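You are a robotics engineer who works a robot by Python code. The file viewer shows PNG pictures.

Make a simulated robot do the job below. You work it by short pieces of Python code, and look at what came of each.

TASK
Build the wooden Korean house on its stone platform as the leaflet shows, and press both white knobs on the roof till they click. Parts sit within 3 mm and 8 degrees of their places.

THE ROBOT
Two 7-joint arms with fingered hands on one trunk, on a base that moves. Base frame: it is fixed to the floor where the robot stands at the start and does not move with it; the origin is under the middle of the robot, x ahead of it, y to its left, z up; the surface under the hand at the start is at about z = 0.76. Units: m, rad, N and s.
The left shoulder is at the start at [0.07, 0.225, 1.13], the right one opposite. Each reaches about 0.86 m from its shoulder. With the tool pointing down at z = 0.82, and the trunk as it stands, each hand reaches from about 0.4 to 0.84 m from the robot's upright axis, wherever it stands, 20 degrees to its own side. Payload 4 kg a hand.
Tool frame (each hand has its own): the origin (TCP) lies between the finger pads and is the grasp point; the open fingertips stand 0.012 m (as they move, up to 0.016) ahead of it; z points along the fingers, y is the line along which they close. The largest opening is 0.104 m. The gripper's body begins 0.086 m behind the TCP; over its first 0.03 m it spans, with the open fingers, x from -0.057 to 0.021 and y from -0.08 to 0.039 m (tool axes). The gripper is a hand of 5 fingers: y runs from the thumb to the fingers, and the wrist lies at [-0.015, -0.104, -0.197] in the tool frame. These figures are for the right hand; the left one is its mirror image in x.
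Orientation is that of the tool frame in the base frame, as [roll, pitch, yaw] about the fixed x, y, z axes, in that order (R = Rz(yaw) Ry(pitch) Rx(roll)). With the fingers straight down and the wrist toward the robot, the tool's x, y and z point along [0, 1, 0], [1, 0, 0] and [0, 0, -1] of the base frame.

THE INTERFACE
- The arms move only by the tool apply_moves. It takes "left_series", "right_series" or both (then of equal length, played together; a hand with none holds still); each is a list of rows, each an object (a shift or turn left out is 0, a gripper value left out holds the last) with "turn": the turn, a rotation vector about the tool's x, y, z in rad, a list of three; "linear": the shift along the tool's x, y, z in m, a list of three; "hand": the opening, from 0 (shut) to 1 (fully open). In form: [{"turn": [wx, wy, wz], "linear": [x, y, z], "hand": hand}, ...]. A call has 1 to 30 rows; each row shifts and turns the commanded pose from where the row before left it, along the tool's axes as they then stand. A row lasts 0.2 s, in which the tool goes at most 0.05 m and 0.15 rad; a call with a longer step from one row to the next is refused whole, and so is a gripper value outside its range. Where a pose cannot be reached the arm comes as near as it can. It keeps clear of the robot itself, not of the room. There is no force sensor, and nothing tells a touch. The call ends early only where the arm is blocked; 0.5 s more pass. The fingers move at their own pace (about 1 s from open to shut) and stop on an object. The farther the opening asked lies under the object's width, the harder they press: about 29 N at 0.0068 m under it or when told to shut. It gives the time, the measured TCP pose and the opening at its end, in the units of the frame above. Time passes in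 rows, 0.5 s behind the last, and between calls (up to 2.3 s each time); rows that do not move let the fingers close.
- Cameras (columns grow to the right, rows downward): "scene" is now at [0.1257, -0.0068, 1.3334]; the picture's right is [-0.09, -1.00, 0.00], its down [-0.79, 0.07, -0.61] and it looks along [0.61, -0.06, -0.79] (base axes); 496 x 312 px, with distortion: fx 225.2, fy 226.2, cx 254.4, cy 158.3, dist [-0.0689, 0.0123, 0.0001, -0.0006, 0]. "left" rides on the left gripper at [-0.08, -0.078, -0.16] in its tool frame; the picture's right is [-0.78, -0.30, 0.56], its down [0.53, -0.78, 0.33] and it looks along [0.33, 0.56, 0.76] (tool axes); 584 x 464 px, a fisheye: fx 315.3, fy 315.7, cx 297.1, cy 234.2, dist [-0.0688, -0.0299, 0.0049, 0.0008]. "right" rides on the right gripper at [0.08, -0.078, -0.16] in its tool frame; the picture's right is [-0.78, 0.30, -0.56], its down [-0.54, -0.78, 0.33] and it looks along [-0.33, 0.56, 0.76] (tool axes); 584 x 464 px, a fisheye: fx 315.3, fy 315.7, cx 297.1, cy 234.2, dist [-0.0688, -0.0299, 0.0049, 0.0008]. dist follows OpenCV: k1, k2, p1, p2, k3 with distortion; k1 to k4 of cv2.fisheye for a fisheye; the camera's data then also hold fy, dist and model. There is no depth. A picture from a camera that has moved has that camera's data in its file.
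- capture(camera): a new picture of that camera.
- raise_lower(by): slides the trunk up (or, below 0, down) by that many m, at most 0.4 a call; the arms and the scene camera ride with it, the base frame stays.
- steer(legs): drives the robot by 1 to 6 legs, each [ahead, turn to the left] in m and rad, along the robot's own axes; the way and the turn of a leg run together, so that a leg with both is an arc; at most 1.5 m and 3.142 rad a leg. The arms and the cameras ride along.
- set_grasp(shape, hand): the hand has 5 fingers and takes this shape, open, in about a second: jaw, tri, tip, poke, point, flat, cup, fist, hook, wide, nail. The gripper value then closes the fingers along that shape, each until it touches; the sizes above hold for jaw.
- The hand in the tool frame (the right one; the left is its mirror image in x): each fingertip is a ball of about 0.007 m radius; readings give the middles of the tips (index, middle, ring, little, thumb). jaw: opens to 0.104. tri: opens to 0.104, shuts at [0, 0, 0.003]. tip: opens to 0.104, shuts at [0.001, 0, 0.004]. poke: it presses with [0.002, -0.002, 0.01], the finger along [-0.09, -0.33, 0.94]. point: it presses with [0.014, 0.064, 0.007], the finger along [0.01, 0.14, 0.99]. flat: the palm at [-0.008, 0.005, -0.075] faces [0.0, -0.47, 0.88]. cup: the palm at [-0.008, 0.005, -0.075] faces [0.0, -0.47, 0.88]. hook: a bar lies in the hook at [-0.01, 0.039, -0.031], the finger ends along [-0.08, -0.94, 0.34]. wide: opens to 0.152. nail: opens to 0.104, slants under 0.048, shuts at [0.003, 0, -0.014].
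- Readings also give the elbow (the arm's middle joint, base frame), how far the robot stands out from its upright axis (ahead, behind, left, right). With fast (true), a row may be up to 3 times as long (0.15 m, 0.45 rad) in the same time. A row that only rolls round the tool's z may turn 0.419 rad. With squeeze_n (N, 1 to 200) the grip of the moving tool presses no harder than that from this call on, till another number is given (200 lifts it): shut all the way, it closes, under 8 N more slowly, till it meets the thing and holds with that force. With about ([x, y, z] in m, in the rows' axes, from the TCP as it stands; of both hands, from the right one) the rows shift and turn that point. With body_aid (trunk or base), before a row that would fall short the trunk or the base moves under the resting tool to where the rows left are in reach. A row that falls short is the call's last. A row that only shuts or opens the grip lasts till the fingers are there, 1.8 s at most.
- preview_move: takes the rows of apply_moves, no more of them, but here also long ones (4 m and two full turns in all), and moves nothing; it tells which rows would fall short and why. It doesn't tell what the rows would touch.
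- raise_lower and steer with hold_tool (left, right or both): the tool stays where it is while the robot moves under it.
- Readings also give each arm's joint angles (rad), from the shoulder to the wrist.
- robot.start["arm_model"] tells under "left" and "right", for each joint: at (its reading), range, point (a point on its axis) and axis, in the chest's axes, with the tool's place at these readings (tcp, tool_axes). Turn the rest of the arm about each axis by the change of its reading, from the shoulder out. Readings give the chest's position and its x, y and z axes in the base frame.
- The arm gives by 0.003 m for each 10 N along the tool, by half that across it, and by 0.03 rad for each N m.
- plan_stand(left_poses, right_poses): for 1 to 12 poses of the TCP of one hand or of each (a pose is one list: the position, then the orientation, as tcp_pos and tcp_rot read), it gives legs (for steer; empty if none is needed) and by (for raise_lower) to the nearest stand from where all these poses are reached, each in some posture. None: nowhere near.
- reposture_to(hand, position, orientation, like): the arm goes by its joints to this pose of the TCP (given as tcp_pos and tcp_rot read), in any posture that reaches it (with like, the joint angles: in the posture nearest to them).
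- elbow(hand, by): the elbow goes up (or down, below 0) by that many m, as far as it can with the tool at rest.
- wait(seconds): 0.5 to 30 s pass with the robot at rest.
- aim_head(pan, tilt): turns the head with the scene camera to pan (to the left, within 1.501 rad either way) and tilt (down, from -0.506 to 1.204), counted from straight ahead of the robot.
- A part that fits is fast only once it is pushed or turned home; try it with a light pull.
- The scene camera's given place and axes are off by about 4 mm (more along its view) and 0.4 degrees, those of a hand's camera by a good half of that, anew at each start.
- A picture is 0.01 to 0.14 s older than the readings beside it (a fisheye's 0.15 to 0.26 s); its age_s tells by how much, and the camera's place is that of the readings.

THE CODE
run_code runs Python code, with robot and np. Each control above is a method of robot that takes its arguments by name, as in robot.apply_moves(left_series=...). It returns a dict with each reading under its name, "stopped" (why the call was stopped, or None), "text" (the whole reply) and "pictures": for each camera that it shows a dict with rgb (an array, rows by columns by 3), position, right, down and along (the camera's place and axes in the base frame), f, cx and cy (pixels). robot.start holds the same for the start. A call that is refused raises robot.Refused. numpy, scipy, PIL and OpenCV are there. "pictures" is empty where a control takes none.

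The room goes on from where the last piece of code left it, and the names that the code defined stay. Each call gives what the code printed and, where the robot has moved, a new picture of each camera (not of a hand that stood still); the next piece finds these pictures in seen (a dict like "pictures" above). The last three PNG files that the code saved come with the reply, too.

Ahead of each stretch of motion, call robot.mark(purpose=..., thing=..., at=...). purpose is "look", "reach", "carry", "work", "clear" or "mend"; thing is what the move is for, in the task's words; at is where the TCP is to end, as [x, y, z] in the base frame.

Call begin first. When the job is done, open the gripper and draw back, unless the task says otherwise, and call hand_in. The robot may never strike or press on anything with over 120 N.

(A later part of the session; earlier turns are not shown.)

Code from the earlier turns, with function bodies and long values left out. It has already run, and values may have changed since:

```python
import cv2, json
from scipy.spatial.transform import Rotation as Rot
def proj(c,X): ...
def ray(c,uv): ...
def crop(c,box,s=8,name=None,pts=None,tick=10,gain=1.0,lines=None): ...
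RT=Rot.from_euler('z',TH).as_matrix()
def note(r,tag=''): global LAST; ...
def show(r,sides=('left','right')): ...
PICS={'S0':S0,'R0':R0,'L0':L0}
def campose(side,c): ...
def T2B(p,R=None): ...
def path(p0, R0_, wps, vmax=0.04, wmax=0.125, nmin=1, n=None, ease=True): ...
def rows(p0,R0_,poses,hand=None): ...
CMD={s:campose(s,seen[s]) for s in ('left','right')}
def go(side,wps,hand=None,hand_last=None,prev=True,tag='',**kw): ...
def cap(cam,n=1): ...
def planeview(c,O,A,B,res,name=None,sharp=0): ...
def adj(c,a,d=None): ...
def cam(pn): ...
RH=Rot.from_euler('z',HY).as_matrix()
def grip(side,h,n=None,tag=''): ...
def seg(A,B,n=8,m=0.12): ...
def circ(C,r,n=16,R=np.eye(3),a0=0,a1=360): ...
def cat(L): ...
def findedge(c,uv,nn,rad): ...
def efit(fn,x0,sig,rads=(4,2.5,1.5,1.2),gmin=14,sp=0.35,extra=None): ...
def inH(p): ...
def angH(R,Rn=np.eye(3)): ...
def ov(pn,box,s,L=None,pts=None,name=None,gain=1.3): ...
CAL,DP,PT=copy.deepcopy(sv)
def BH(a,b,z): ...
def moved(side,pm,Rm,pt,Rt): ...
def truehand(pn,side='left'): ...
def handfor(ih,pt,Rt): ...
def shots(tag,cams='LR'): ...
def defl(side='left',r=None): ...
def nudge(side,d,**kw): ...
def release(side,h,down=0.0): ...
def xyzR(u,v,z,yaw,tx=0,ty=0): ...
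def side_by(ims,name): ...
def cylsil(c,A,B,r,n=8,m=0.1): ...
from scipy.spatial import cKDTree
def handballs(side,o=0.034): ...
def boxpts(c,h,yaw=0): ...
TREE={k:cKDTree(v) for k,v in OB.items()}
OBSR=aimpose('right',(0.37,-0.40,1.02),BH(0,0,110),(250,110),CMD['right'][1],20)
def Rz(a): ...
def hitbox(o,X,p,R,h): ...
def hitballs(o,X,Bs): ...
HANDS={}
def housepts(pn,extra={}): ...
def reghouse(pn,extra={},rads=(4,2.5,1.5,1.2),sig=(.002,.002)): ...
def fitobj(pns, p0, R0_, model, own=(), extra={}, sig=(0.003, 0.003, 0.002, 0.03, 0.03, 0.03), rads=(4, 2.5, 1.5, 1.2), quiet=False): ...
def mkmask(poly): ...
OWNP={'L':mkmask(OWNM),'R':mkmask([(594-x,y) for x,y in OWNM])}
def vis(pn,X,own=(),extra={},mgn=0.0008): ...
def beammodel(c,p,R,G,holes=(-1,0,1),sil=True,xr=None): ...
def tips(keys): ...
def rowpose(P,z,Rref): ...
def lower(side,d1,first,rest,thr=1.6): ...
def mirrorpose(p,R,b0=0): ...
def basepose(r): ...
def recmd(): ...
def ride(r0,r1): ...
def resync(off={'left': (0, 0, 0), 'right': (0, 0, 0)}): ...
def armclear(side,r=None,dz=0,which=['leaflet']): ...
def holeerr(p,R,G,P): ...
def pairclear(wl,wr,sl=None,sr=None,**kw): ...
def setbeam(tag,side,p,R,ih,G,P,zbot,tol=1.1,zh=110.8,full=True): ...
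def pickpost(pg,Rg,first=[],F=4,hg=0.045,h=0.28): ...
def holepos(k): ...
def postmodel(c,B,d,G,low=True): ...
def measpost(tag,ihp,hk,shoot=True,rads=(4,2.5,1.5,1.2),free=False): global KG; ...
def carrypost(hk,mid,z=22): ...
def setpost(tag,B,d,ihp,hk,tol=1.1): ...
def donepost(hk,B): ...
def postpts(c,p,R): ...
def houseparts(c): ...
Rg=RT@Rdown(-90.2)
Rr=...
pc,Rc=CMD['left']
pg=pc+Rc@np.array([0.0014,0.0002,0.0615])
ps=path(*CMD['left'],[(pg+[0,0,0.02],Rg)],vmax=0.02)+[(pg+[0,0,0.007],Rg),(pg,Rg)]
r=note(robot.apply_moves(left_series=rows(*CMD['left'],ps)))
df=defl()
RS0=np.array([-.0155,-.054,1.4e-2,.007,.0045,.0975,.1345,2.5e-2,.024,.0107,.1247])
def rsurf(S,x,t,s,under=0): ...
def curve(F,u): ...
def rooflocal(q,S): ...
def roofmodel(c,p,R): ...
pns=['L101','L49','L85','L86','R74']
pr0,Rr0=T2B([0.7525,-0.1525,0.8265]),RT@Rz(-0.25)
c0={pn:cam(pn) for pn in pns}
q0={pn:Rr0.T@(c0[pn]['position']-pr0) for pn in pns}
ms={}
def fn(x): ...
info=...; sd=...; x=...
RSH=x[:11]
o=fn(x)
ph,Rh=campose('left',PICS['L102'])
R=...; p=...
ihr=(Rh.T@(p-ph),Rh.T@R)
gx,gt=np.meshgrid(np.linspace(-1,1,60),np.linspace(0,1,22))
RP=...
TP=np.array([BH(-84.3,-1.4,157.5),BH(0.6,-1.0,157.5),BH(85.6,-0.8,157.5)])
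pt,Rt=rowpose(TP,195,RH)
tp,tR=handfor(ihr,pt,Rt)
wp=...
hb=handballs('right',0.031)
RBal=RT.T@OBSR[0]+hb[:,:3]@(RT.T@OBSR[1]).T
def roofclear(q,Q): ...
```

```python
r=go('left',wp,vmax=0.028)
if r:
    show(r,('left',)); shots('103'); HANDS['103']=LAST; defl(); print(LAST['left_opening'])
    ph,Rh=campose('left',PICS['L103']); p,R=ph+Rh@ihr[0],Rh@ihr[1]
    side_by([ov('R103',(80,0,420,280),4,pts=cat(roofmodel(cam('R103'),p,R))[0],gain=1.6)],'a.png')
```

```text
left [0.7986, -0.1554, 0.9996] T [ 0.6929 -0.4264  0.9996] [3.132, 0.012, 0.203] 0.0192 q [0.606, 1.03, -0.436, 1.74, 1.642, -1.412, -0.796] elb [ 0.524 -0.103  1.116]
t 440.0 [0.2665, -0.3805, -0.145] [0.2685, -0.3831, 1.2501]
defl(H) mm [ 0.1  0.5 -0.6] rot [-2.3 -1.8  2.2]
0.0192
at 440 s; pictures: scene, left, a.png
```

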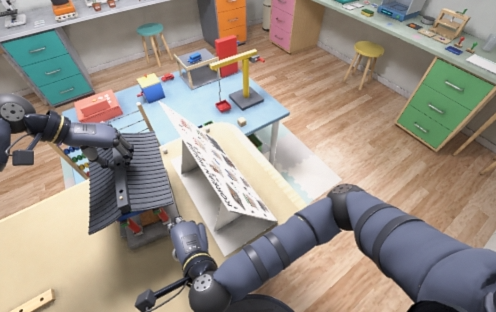

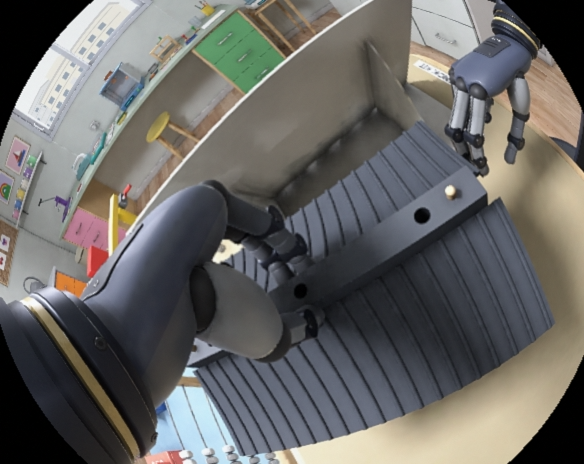

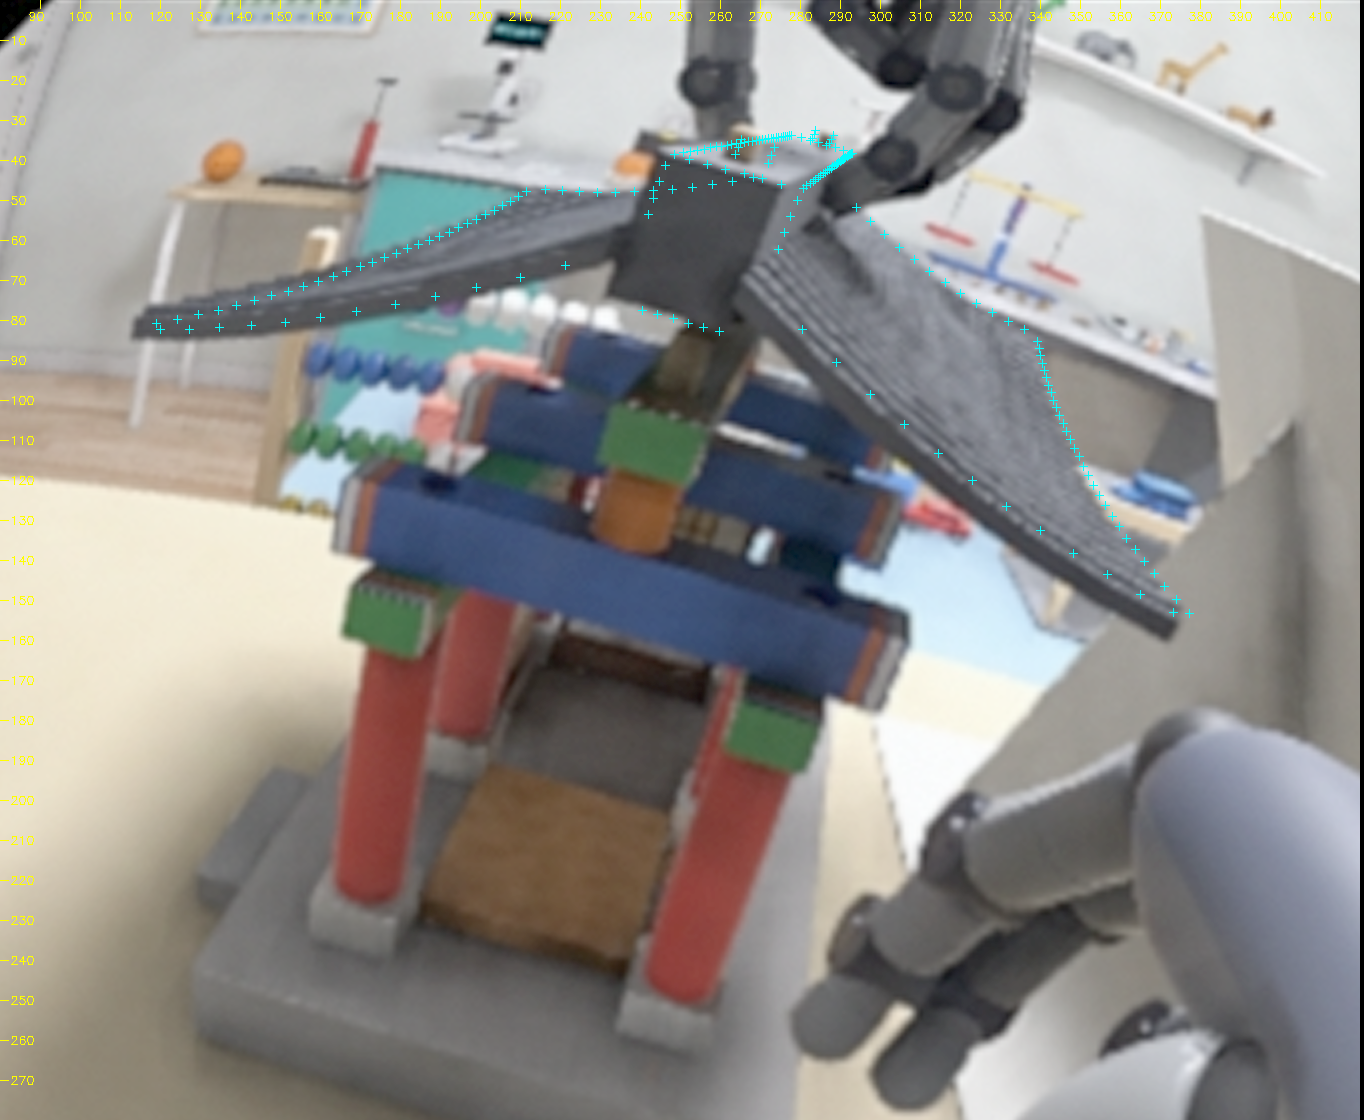

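```python
def scenedepth(c,uv):
    v=ray(c,uv)@RT; o=RT.T@c['position']; t=np.full(len(v),2.8)
    def upd(tt,ok):
        nonlocal t; t=np.where(ok&(tt>0)&(tt<t),tt,t)
    tt=-o[2]/v[:,2]; upd(tt,tt>0)
    tt=(0.768-o[2])/v[:,2]; P=o+v*tt[:,None]; upd(tt,(P[:,0]>0.31)&(P[:,0]<0.945)&(P[:,1]>-0.88)&(P[:,1]<0.25))
    n=np.array([0,0.263,-0.157]); tt=((np.array([0,-0.752,0.768])-o)@n)/(v@n); P=o+v*tt[:,None]; upd(tt,(P[:,0]>0.412)&(P[:,0]<0.848)&(P[:,2]>0.765)&(P[:,2]<1.037))
    for u in (0.488,0.767):
        tt=(u-o[0])/v[:,0]; P=o+v*tt[:,None]; upd(tt,(P[:,2]>0.768)&(P[:,2]<1.02)&(P[:,1]<-0.556-(P[:,2]-0.768)*0.14)&(P[:,1]>-0.752+(P[:,2]-0.768)*0.6))
    return t
def refedges(pn,polys):
    c=cam(pn); g=cv2.GaussianBlur(cv2.cvtColor(c['rgb'],cv2.COLOR_RGB2GRAY),(0,0),1.0); E=cv2.Canny(g,25,60)>0
    m=np.zeros(g.shape,np.uint8)
    for p in polys: cv2.fillPoly(m,[np.array(p,np.int32)],1)
    yy,xx=np.nonzero(E&(m>0)); k=np.hypot(xx-297,yy-234)<285; xx,yy=xx[k][::4],yy[k][::4]; uv=np.c_[xx,yy].astype(float)
    gx=cv2.Sobel(g.astype(np.float32),cv2.CV_32F,1,0)[yy,xx]; gy=cv2.Sobel(g.astype(np.float32),cv2.CV_32F,0,1)[yy,xx]; nn=np.c_[gx,gy]/np.hypot(gx,gy)[:,None]
    e,gg=findedge(c,uv,nn,1.2); k=(gg>16)&(np.linalg.norm(e-uv,axis=1)<0.9); e,nn=e[k],nn[k]
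    dd=np.min([scenedepth(c,e+nn*s) for s in (-2,0,2)],0); X=c['position']+ray(c,e)*dd[:,None]; X2=c['position']+ray(c,e+np.c_[-nn[:,1],nn[:,0]])*dd[:,None]
    Tn=(X2-X)/np.linalg.norm(X2-X,axis=1)[:,None]; return X,Tn,dd
POLY=[[(30,250),(60,120),(150,20),(470,2),(440,75),(425,105),(330,160),(270,190),(215,168),(140,190),(60,255)],[(545,60),(583,60),(583,215),(545,190),(532,120)]]
REF={pn:refedges(pn,POLY) for pn in ('L98','L99','L100')}; print({k:(len(v[0]),int((v[2]<0.6).sum())) for k,v in REF.items()})
def regref(pn):
    out=[]
    for k,(X,Tn,dd) in REF.items():
        DP[pn]=DP[k].copy(); c0=adj(PICS[pn],CAL['L'])
        x,sd,info=efit(lambda x:[(adj(c0,np.zeros(9),x),X,Tn)],DP[k],[.003]*3+[.005]*3,(3,2,1.5,1.2)); out.append(x); DP[pn]=x
        print(k,np.round(x*1e3,1),info,'tcp',inH(truehand(pn)[0]))
    DP[pn]=np.mean(out,0)
PICS['L103']['mask']=None; regref('L103')
ov('L103',(0,0,584,300),2,pts=REF['L100'][0],name='b.png');
```

```text
{'L98': (1130, 380), 'L99': (1117, 381), 'L100': (1247, 379)}
L98 [ 3.1  1.2 -0.1 -2.5  7.3  3.3] [(1014, 1130, 0.17)] tcp [  2.8   1.6 191.7]
L99 [ 3.1  0.9 -0.4 -2.7  6.9  3.6] [(1016, 1117, 0.18)] tcp [  2.8   1.2 191.4]
L100 [ 0.9  0.  -1.7 -3.3 -0.4  3. ] [(1143, 1247, 0.08)] tcp [  1.6   0.5 190.9]
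at 440 s; pictures: b.png
```

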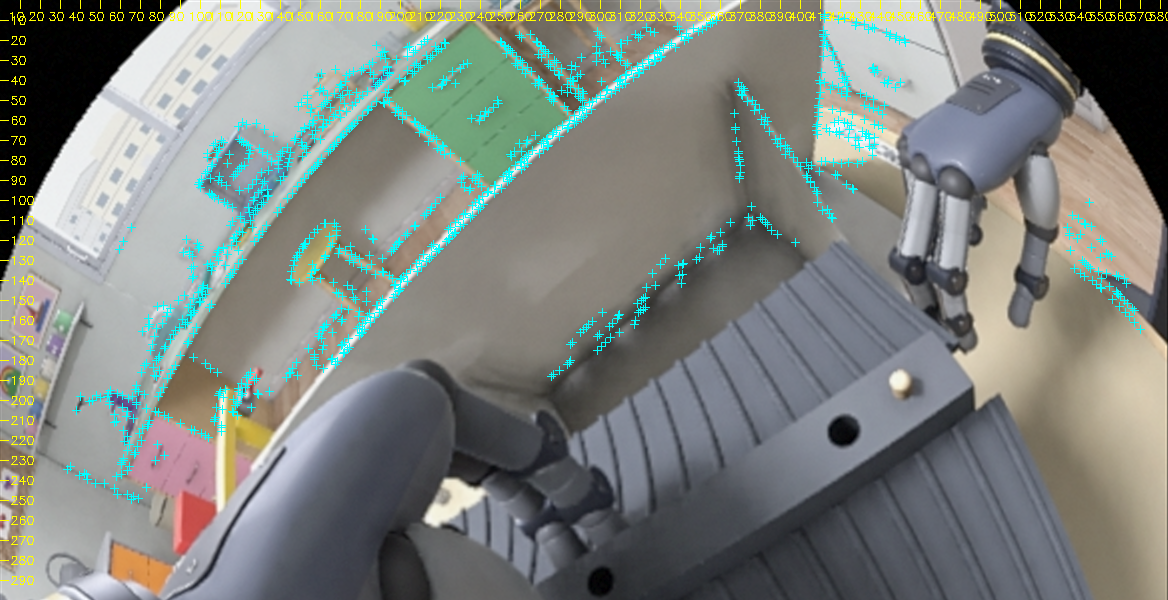

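```python
def roofocc(p,R):
    o={'rb':('box',p+R@np.array([0,0,-.014]),R,np.array([.125,.011,.014]))}
    for s in (-1,1):
        for j,(t0,t1) in enumerate(((0,.5),(.5,1))):
            A,B_=[rsurf(RSH,0.7,t,s,0)*[0,1,1]-[0,0,.002] for t in (t0,t1)]; y=(B_-A)/np.linalg.norm(B_-A); o['rs%d%d'%(s,j)]=('box',p+R@(A+B_)/2,R@np.c_[[1,0,0],y,np.cross([1,0,0],y)],np.array([.135,np.linalg.norm(B_-A)/2,.005]))
    return o
def measroof(tag,ih,shoot=True,free=False,rads=(5,3,2,1.5,1.2)):
    global RSH
    if shoot: shots(tag); defl()
    HANDS.setdefault(tag,LAST); L,Rn='L'+tag,'R'+tag; PICS[L]['mask']=None
    if shoot or L not in DP: regref(L)
    ph,Rh=truehand(L); p,R=ph+Rh@ih[0],Rh@ih[1]
    HX=reghouse(Rn,roofocc(p,R)); cL,cR=cam(L),cam(Rn); qs=[R.T@(c['position']-p) for c in (cL,cR)]; ms=[]
    for c,q,k in zip((cL,cR),qs,'LR'):
        Xl=rooflocal(q,RSH)[0]; X=p+Xl@R.T; uv=proj(c,X).round().astype(int); m=cv2.dilate(OWNP[k],np.ones((7,7),np.uint8))[np.clip(uv[:,1],0,463),np.clip(uv[:,0],0,583)]==0
        if k=='R':
            hb=handballs('left',0.019)[:-8]; m&=~hitballs(c['position'],X,np.c_[ph+hb[:,:3]@Rh.T,hb[:,3]+.002])&~hitbox(c['position'],X,*roofocc(p,R)['rb'][1:3],np.array([.1235,.0102,.0135]))
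        ms.append(m)
    def pose(x): return p+x[:3],R@Rot.from_rotvec(x[3:6]).as_matrix()
    def shape(x): S=RSH.copy(); S[4]+=x[12]; S[8]+=x[13]; return S
    def fn(x):
        q,Q=pose(x); D=Rot.from_rotvec(x[9:12]).as_matrix(); c=dict(cL); c['position']=ph+x[6:9]+D@(cL['position']-ph)
        for k in ('right','down','along'): c[k]=D@cL[k]
        out=[]
        for cc,qq,m,S in zip((c,cR),qs,ms,(RSH*np.r_[[1]*4,0,[1]*6],shape(x))):
            X,Tn=rooflocal(qq,S); out.append((cc,q+X[m]@Q.T,Tn[m]@Q.T))
        return out
    x,sd,info=efit(fn,np.zeros(14),[.003]*3+[.02]*3+[.0003]*3+[.002]*3+([.001,.001] if free else [1e-5]*2),rads,gmin=10)
    if free: RSH=shape(x); print('th,H',RSH[[4,8]])
    q,Q=pose(x); o=fn(x); p2,R2=campose('left',adj(PICS[L],np.zeros(9),DP[L])); p2=p2+x[6:9]; R2=Rot.from_rotvec(x[9:12]).as_matrix()@R2
    print('top',inH(q),'ang',angH(Q),'cam shift',np.round(RH.T@x[6:9]*1e3,1),np.round(RH.T@x[9:12]*1e3,1),info)
    e=holeerr(q-Q[:,2]*RSH[8]/2,Q,[0,0,RSH[8]/2,.085],TP)
    side_by([crop(cR,(100,15,390,200),4,pts=np.vstack([o[1][1],HX]),gain=1.6),crop(o[0][0],(170,100,560,464),2,pts=o[0][1],gain=1.8)],'a.png')
    return q,Q,(R2.T@(q-p2),R2.T@Q),e
RSH[4]=0.0042
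p,R,ihr,e=measroof('103',ihr,shoot=False,free=True)
```

```text
R103 reg [ 0.31 -0.26  0.75 -4.91  3.05 -1.91] sd [0.2  0.22 0.21 0.61 0.66 0.73] [(347, 427, 0.32)]
th,H [0.00457581 0.02772441]
top [  1.9  -0.4 194.4] ang [ 0.13  0.2  -0.76] cam shift [-0.  -0.5  0.3] [ 3.2 -1.6 -3.5] [(143, 150, 0.21), (172, 185, 0.27)]
to go [[-1.1, -2.2, -9.5], [-1.2, 0.6, -8.9]]
at 440 s; pictures: a.png
```

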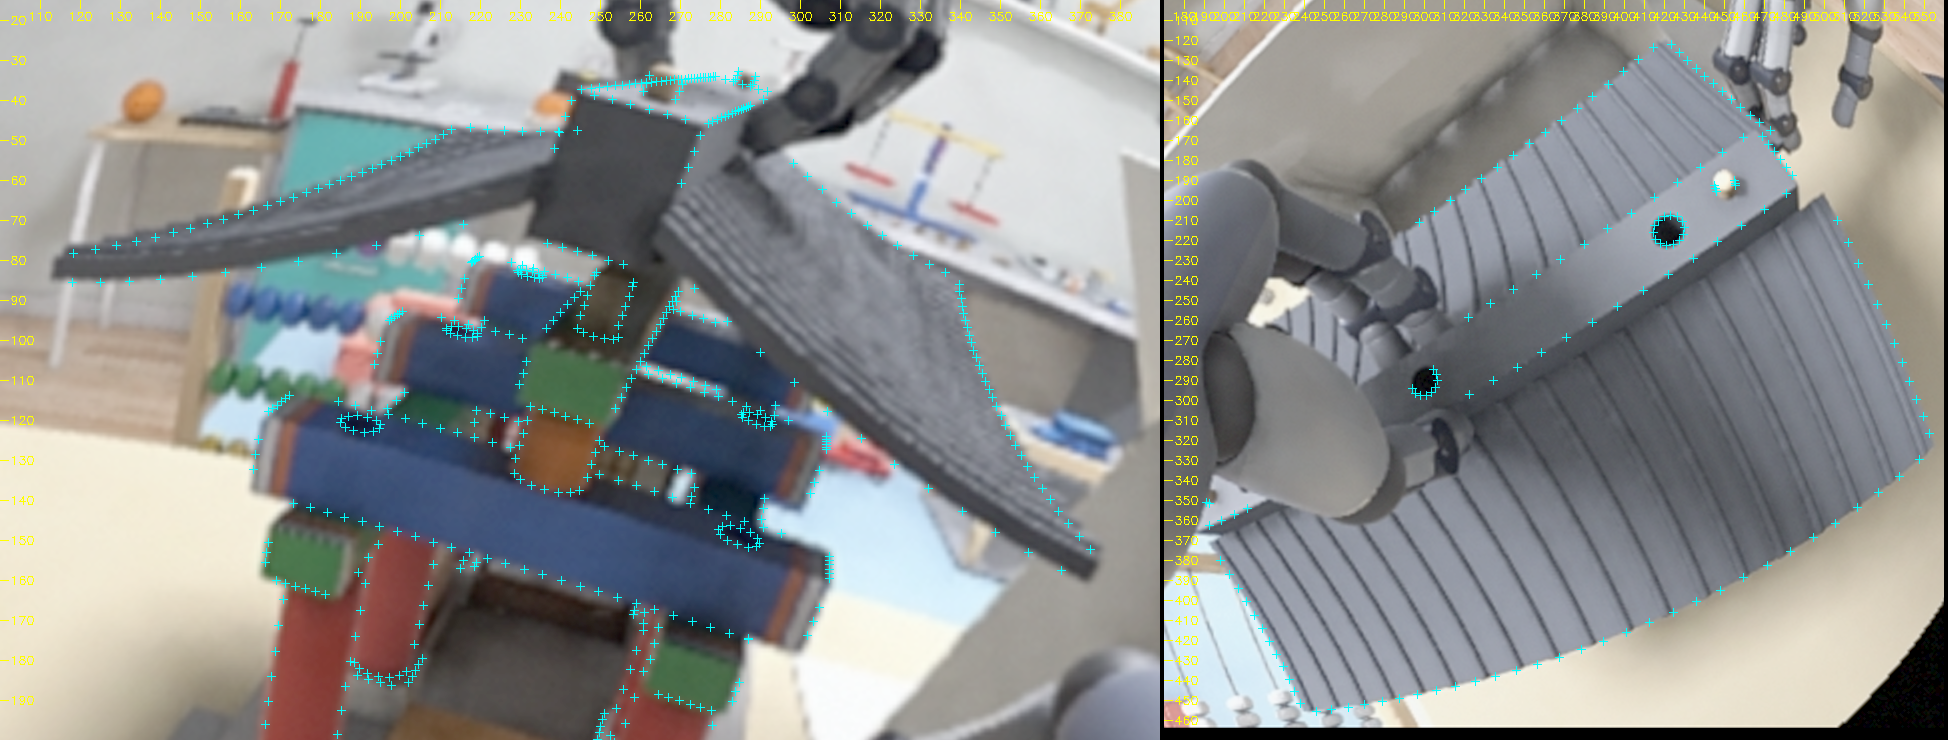

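```python
pt,Rt=rowpose(TP,161.8+27.7,R)
go('left',[moved('left',p,R,p+(pt-p)*np.array([.85,.85,1]),Rt)],vmax=0.003,wmax=0.012,prev=False)
p,R,ihr,e=measroof('104',ihr,rads=(3,2,1.5,1.2))
```

```text
defl(H) mm [-0.6 -0.7 -0.3] rot [ 0.9  0.7 -4.5]
L98 [ 1.7  1.   0.4 -2.   5.7  2.9] [(1024, 1130, 0.17)] tcp [5.00e-01 1.00e-01 1.87e+02]
L99 [ 1.8  1.2  0.3 -2.2  5.5  3.1] [(1002, 1117, 0.17)] tcp [  0.8   0.3 187. ]
L100 [-0.2  0.7 -0.8 -2.8 -1.8  2.3] [(1145, 1247, 0.08)] tcp [-2.000e-01 -1.000e-01  1.866e+02]
R104 reg [ 0.83 -0.64  1.01 -4.44  4.97 -0.66] sd [0.22 0.25 0.22 0.71 0.74 0.85] [(311, 385, 0.35)]
top [ -0.2  -1.1 189.8] ang [ 0.22  0.21 -0.23] cam shift [-0.1 -0.3  0.2] [ 4.1 -0.8 -2.9] [(142, 149, 0.21), (169, 184, 0.28)]
to go [[1.0, -0.7, -4.9], [0.9, 0.6, -4.3]]
at 442 s; pictures: scene, left, a.png
```

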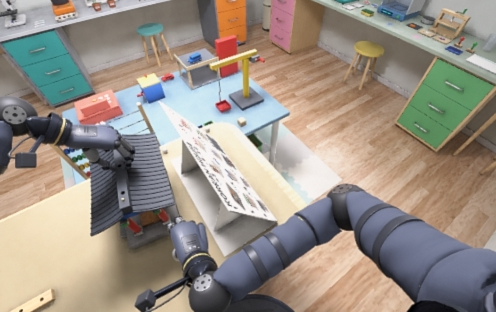

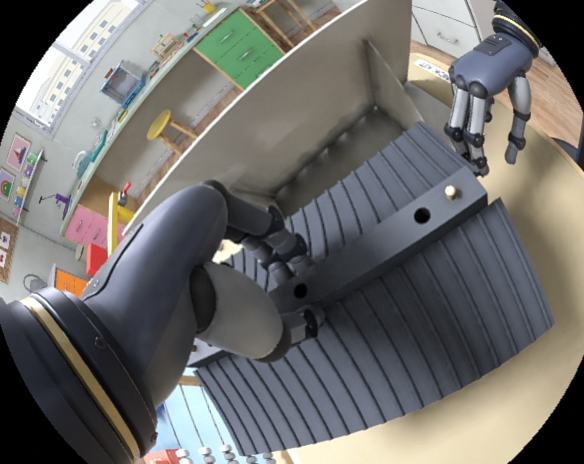

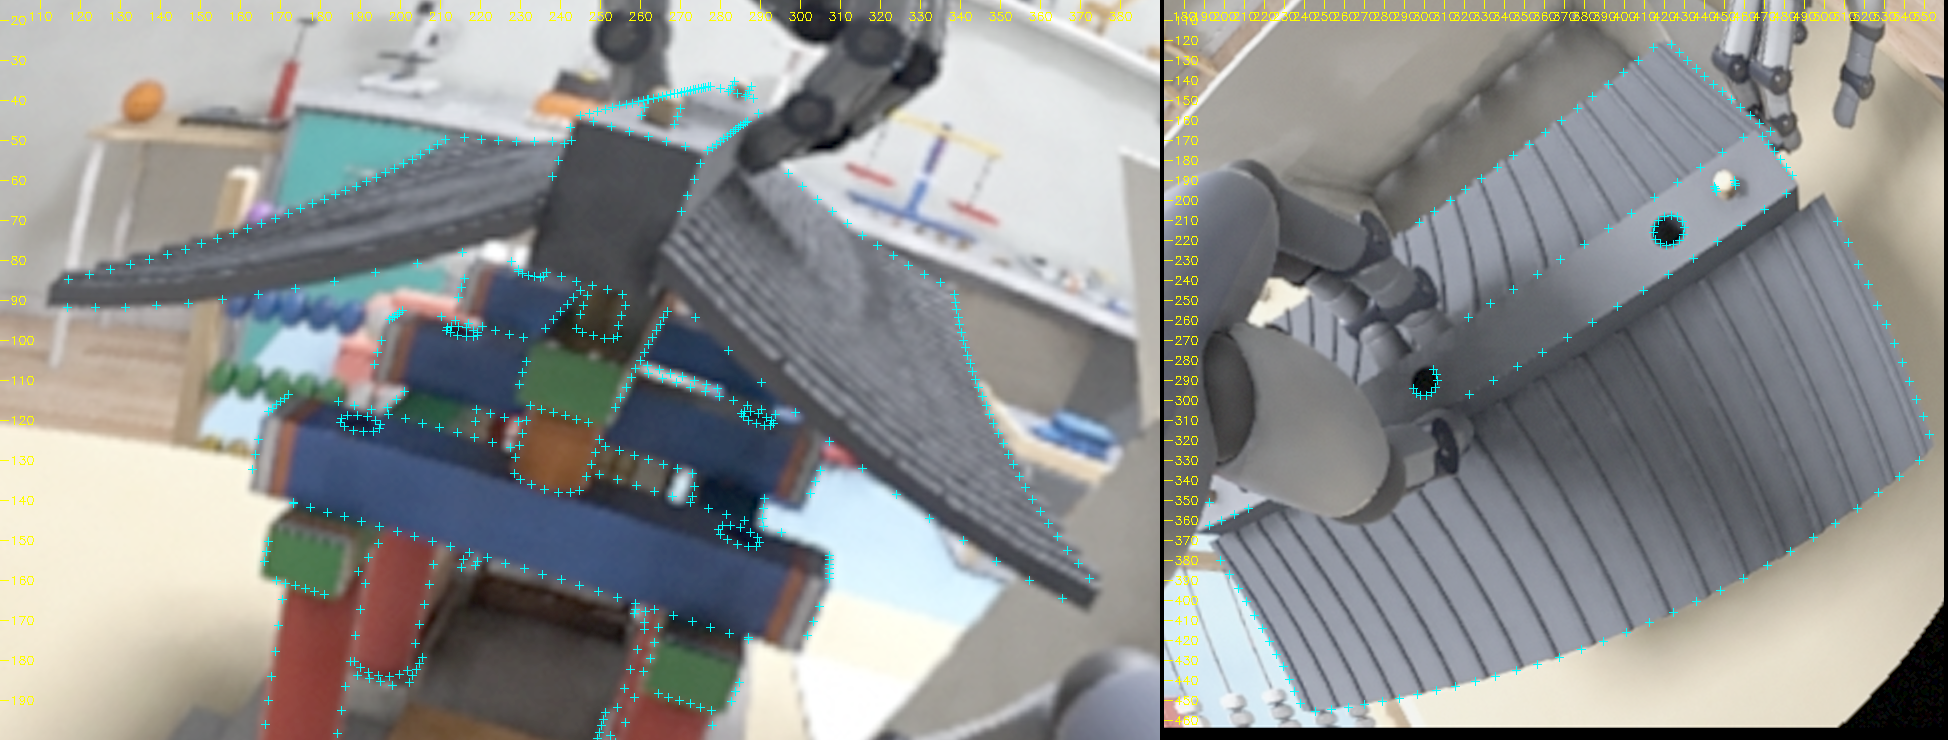

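```python
z0=defl()[2]; CMDb=CMD['left']
pc,Rc=CMD['left']; Rn=Rz(0.35)@Rc; dd=RH@np.array([0.7,0,0])*1e-3
ps=[(pc+dd-[0,0,k*0.010],Rn) for k in (0.1,0.3,0.55,0.8,1)]
note(robot.apply_moves(left_series=rows(pc,Rc,ps))); CMD['left']=ps[-1]; df=defl()
p,R,ihr2,e=measroof('105',ihr,rads=(4,2.5,1.5,1.2))
```

```text
defl(H) mm [-0.6 -0.7 -0.3] rot [ 0.9  0.7 -4.5]
defl(H) mm [-0.8 -0.8  0. ] rot [ 0.8  3.7 -1.7]
defl(H) mm [-0.7 -0.8  0.4] rot [ 0.8  3.7 -1.7]
L98 [ 2.7  0.   0.2 -2.9  4.7  2.3] [(1059, 1130, 0.08)] tcp [  1.3  -1.2 177. ]
L99 [ 2.9  1.3  0.6 -3.   4.5  2.3] [(1037, 1117, 0.08)] tcp [ 1.800e+00 -1.000e-01  1.774e+02]
L100 [ 1.   0.5 -0.6 -3.5 -2.8  1.5] [(1091, 1247, 0.17)] tcp [  0.9  -0.8 176.8]
R105 reg [-0.26 -0.81  0.71 -3.87  2.01 -1.21] sd [0.28 0.3  0.25 0.84 0.95 1.04] [(230, 307, 0.39)]
top [ 1.000e-01 -1.100e+00  1.803e+02] ang [-0.44  1.42 -0.47] cam shift [-0.3 -0.1  0.4] [ 2.2 -0.9 -5.5] [(138, 149, 0.27), (165, 187, 0.32)]
to go [[1.3, -0.8, 2.8], [1.3, 1.2, 7.0]]
at 444 s; pictures: scene, left, a.png
```

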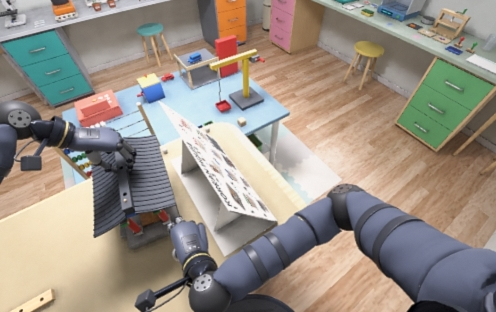

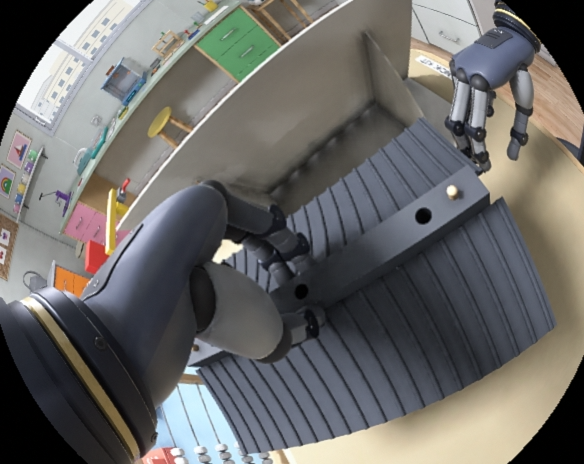

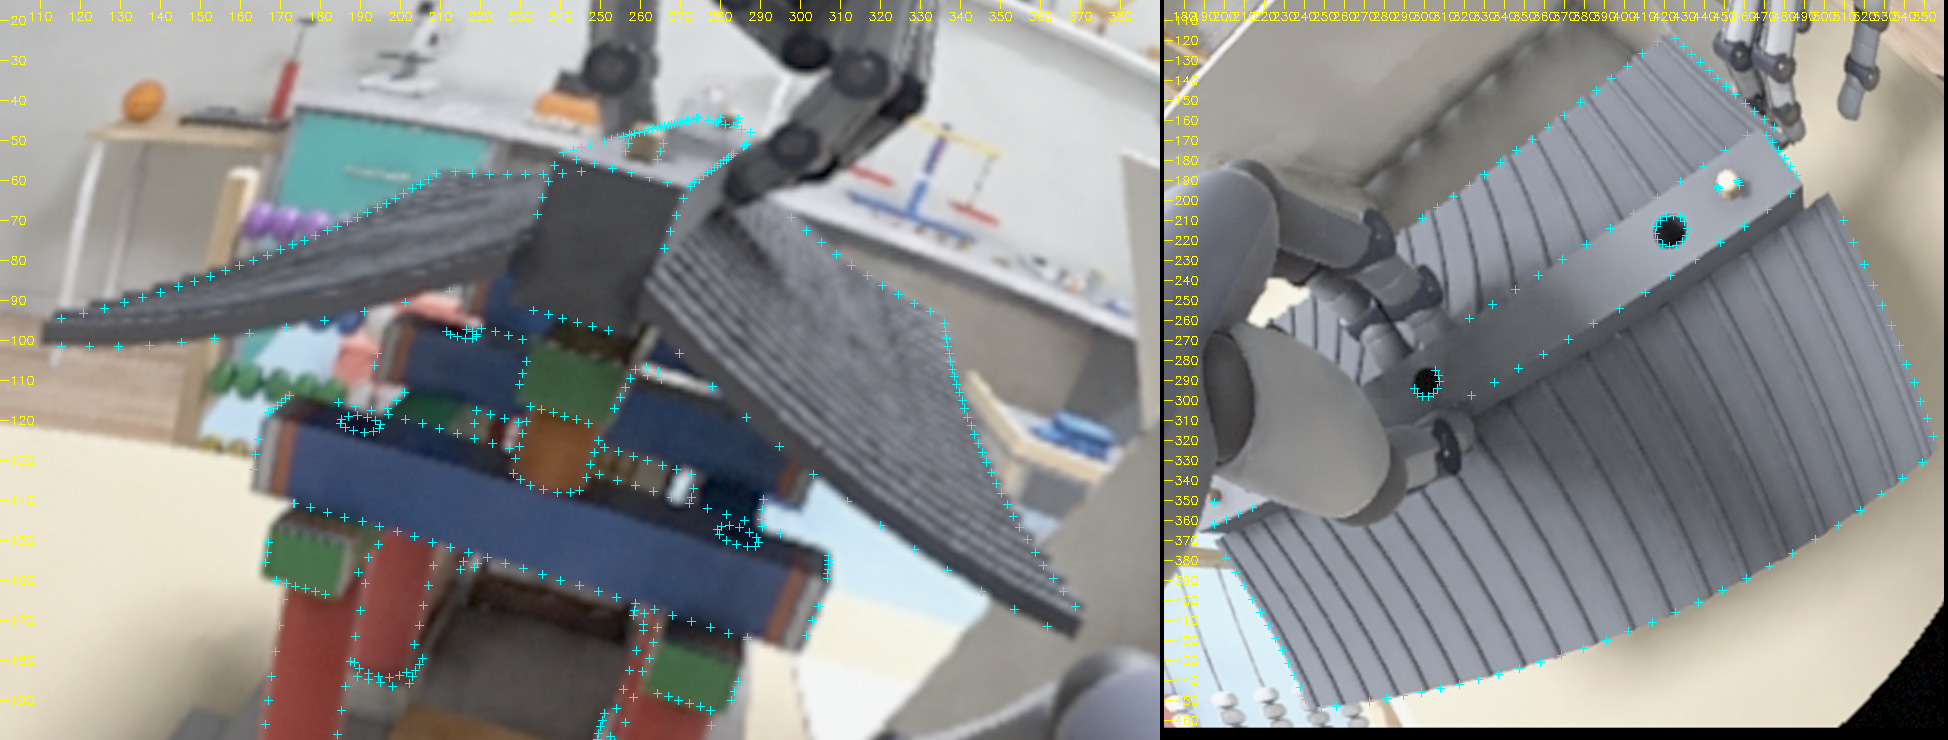

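```python
pc,Rc=CMD['left']; Rn=Rz(0.3)@Rc; dd=RH@np.array([0.9,0.1,0])*1e-3
ps=[(pc+dd-[0,0,k*0.0088],Rn) for k in (0.05,0.3,0.55,0.8,1)]
note(robot.apply_moves(left_series=rows(pc,Rc,ps))); CMD['left']=ps[-1]; df=defl()
p,R,ihr3,e=measroof('106',ihr2,rads=(4,2.5,1.5,1.2))
```

```text
defl(H) mm [ 0.  -0.4  1. ] rot [-0.2  1.6  1.1]
defl(H) mm [-0.1 -0.2  0.9] rot [-0.2  2.6 -1.9]
L98 [ 3.5 -1.9  0.4 -0.3  5.4  1.7] [(1032, 1130, 0.09)] tcp [  2.1  -0.3 169.2]
L99 [ 3.6 -1.3  0.6 -0.4  5.   1.9] [(1023, 1117, 0.1)] tcp [  2.4   0.3 169.4]
L100 [ 1.6 -2.6 -0.8 -1.  -2.4  1.2] [(1004, 1247, 0.2)] tcp [  1.2  -1.  168.7]
R106 reg [-0.55 -2.04  0.55 -0.55  1.11  0.18] sd [0.31 0.33 0.26 0.93 1.06 1.15] [(213, 278, 0.38)]
top [  2.   -1.2 173.3] ang [-0.14  1.15  1.06] cam shift [ 0.6 -0.3  1.6] [2.7 7.5 3.7] [(130, 152, 0.26), (152, 187, 0.45)]
to go [[-0.8, 1.4, 10.2], [-0.8, -1.1, 13.6]]
at 445 s; pictures: scene, left, a.png
```

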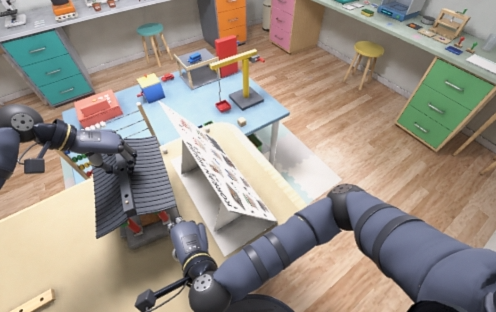

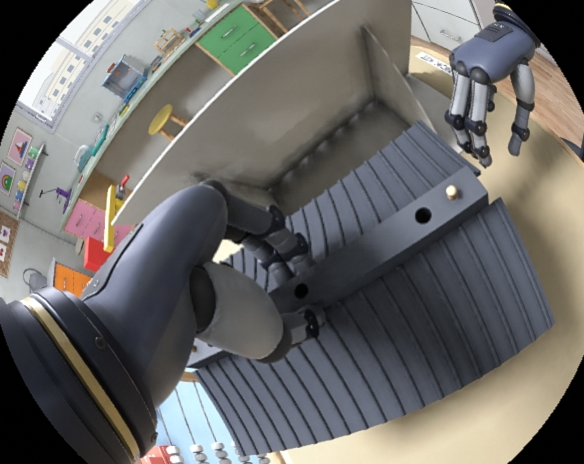

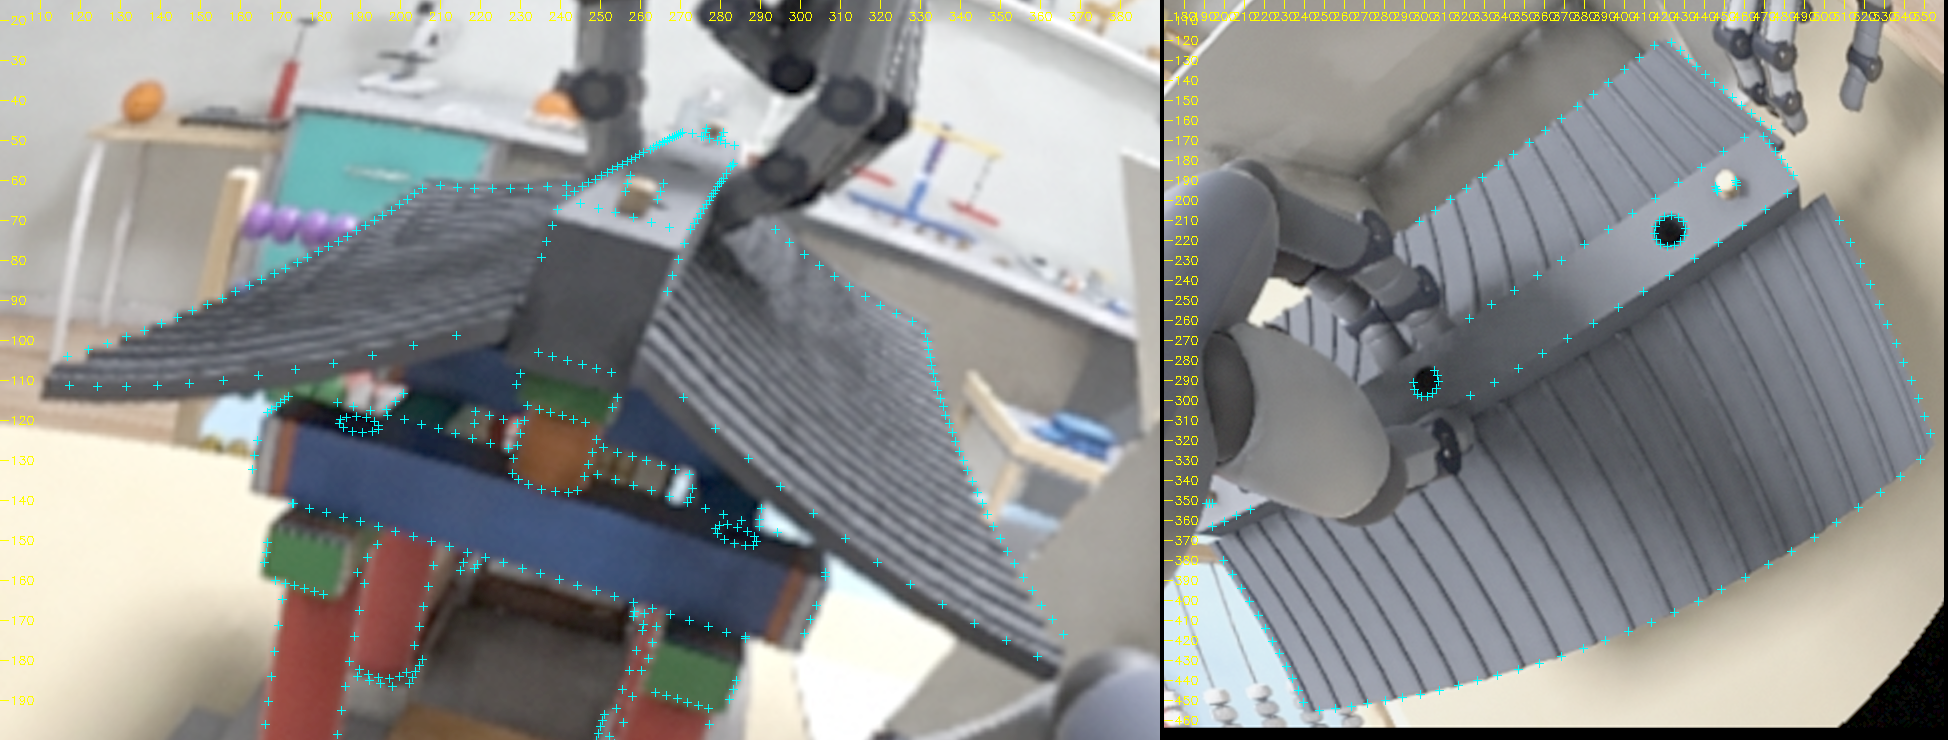

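```python
p,R,ihr3,e=measroof('106',ihr,shoot=False,rads=(4,2.5,1.5,1.2))
```

```text
R106 reg [-0.19 -2.33  0.47  0.41  1.81  0.57] sd [0.35 0.33 0.27 0.94 1.16 1.17] [(196, 264, 0.34)]
top [  0.6  -1.2 172.6] ang [-0.03 -0.11  0.91] cam shift [-0.4 -0.2  0.6] [ 4.4 -2.1 -2.1] [(135, 149, 0.19), (174, 187, 0.29)]
to go [[0.1, 1.1, 12.7], [-0.0, -1.0, 12.4]]
at 445 s; pictures: a.png
```

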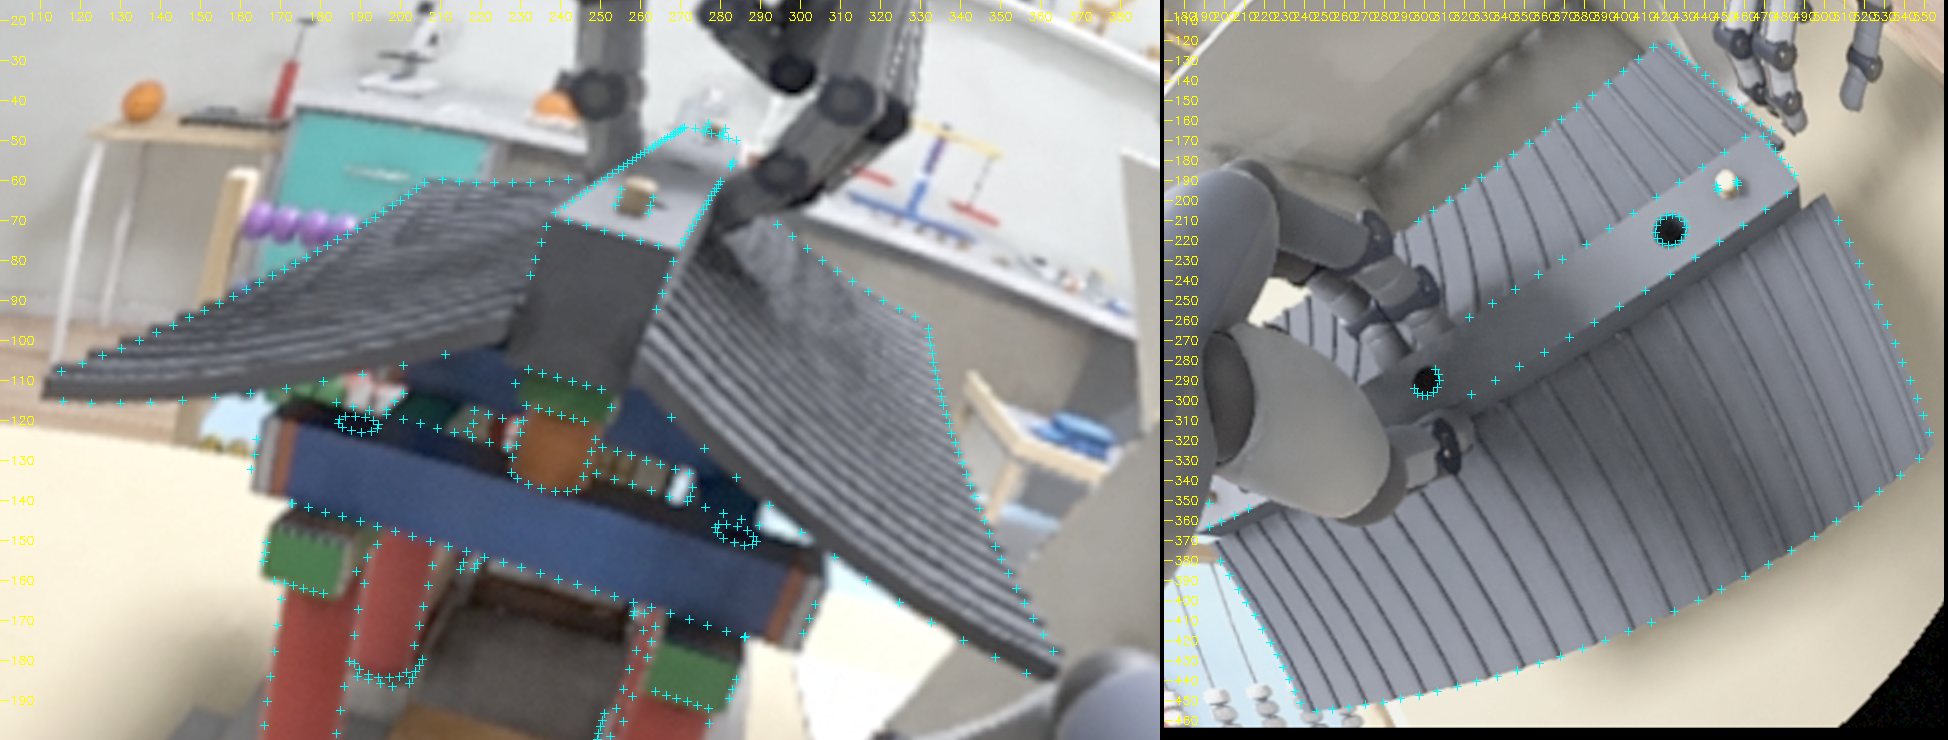

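```python
pc,Rc=CMD['left']; go('left',[(pc-[0,0,0.0014],Rz(-0.45)@Rc)],vmax=0.002,prev=False); defl()
pc,Rc=CMD['left']; robot.mark(purpose='clear',thing='roof',at=list(map(float,pc+[0,0,0.04])))
release('left',0.36); go('left',[(pc+[0,0,0.036],Rc)],vmax=0.02,prev=False)
shots('107'); HANDS['107']=LAST; regref('L107'); ph,Rh=truehand('L107')
p,R,ihx,e=measroof('107',(Rh.T@(BH(0.6,-1.1,171.6)-ph),Rh.T@RH@Rz(0.4)),shoot=False,rads=(3,2,1.5,1.2)); ROOF=(p,R)
```

```text
defl(H) mm [0.3 1.2 2.4] rot [-1.1  0.6 -3. ]
L98 [ 3.1  1.6 -0.  -4.   6.4  3.5] [(1012, 1130, 0.18)] tcp [  3.   -0.6 202.3]
L99 [ 3.3  2.7  0.4 -4.1  6.1  3.6] [(1004, 1117, 0.2)] tcp [  3.5   0.5 202.7]
L100 [ 1.5  2.7 -0.6 -4.6 -0.9  2.7] [(1142, 1247, 0.17)] tcp [  2.7   0.4 202.4]
R107 reg [-0.3  -1.93  0.8  -1.23  2.24  0.69] sd [0.33 0.35 0.27 1.02 1.1  1.19] [(188, 265, 0.35)]
top [  1.4  -0.6 172.3] ang [-0.1  -0.06  0.93] cam shift [-0.3 -1.2  0.4] [ 3.6 -1.6 -0.7] [(158, 163, 0.19), (186, 204, 0.31)]
to go [[-0.8, 0.7, 13.1], [-0.8, -1.5, 12.9]]
at 449 s; pictures: scene, left, a.png
```

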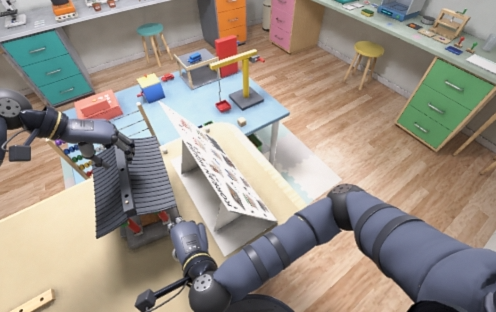

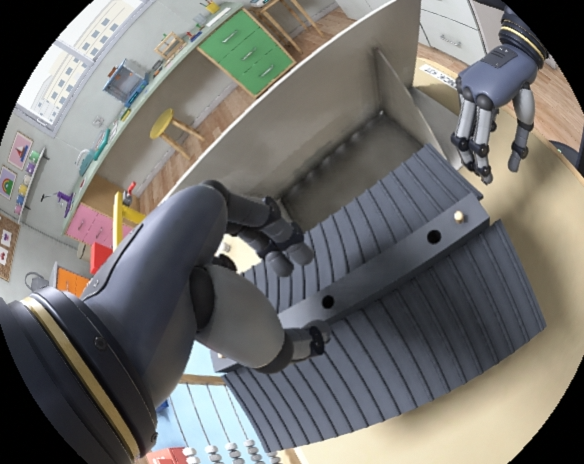

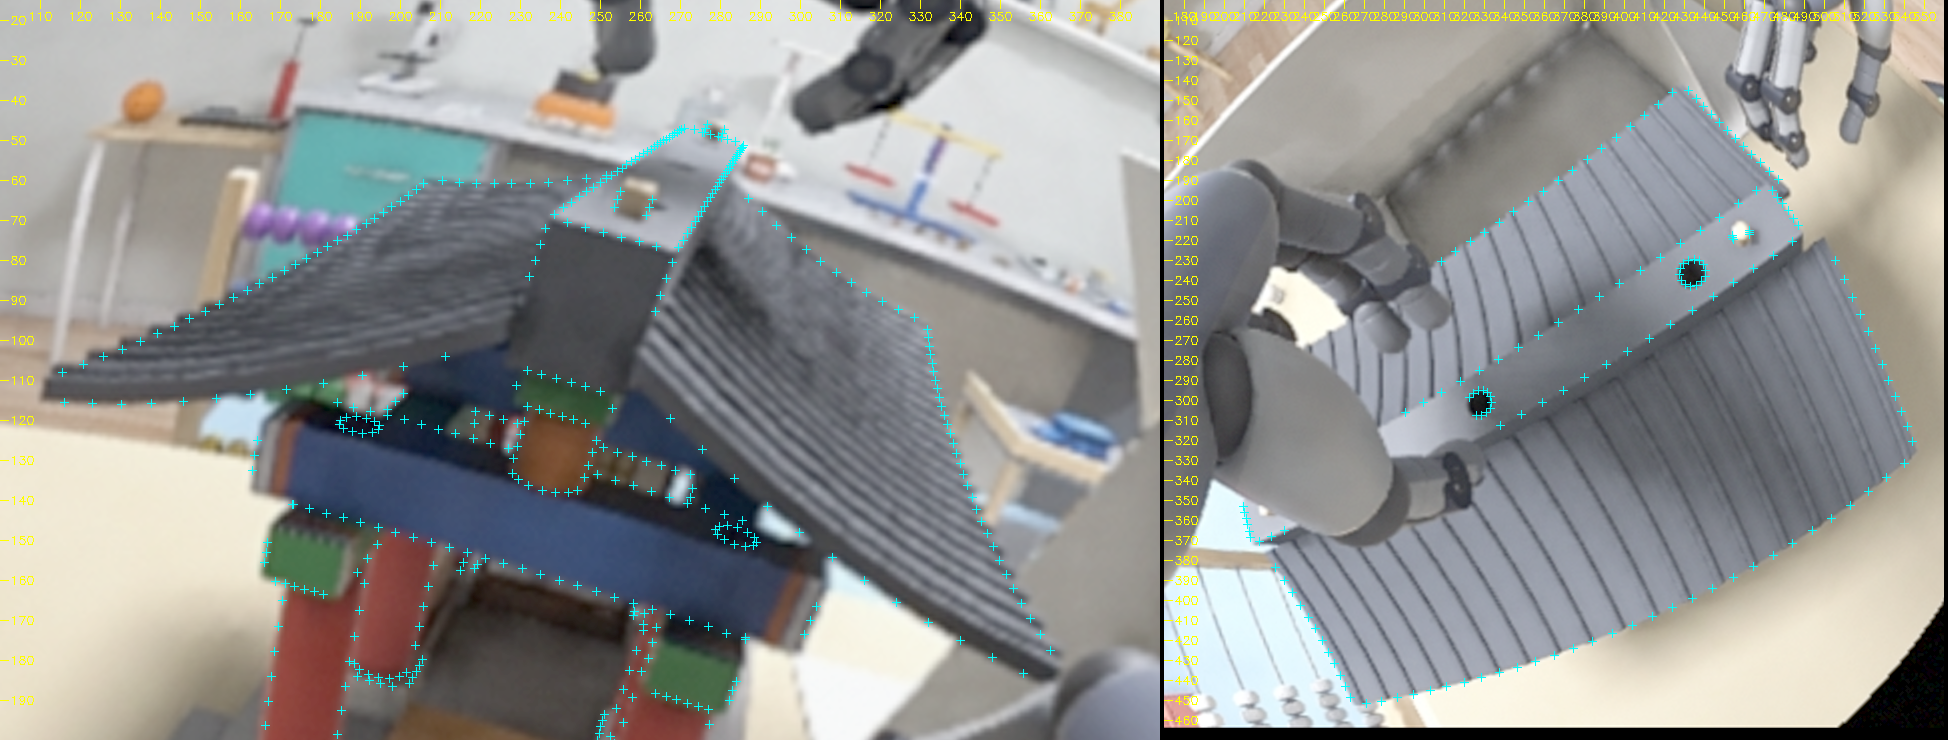

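```python
PICS['S107']=cap('scene',2)
def tview(pn,z,ur,vr,res=0.003):
    c=cam(pn); O=T2B([ur[1],vr[1],z]); im=np.ascontiguousarray(planeview(c,O,RT@np.array([0,vr[0]-vr[1],0]),RT@np.array([ur[0]-ur[1],0,0]),res))
    for u in np.arange(np.ceil(ur[0]*5)/5,ur[1],0.2): y=int((ur[1]-u)/res); cv2.line(im,(0,y),(im.shape[1],y),(255,0,0),1); cv2.putText(im,'%.1f'%u,(2,y-2),0,0.4,(255,0,0),1)
    for v in np.arange(np.ceil(vr[0]*5)/5,vr[1],0.2): x=int((vr[1]-v)/res); cv2.line(im,(x,0),(x,im.shape[0]),(255,0,0),1); cv2.putText(im,'%.1f'%v,(x+2,12),0,0.4,(255,0,0),1)
    return im
side_by([tview(p,0,(-0.5,1.6),(-1.9,-0.3),0.0035) for p in ('S107','R61','R62','R69')],'a.png')
side_by([tview(p,0.768,(0.2,1.1),(-1.0,-0.4),0.0012) for p in ('S61','R61','R62')],'b.png')
side_by([ov('L75',(470,200,520,250),12,gain=1.0),ov('L76',(473,183,523,233),12,gain=1.0),ov('R74',(275,145,310,180),14,gain=1.0)],'c.png')
```

```text
at 449 s; pictures: a.png, b.png, c.png
```

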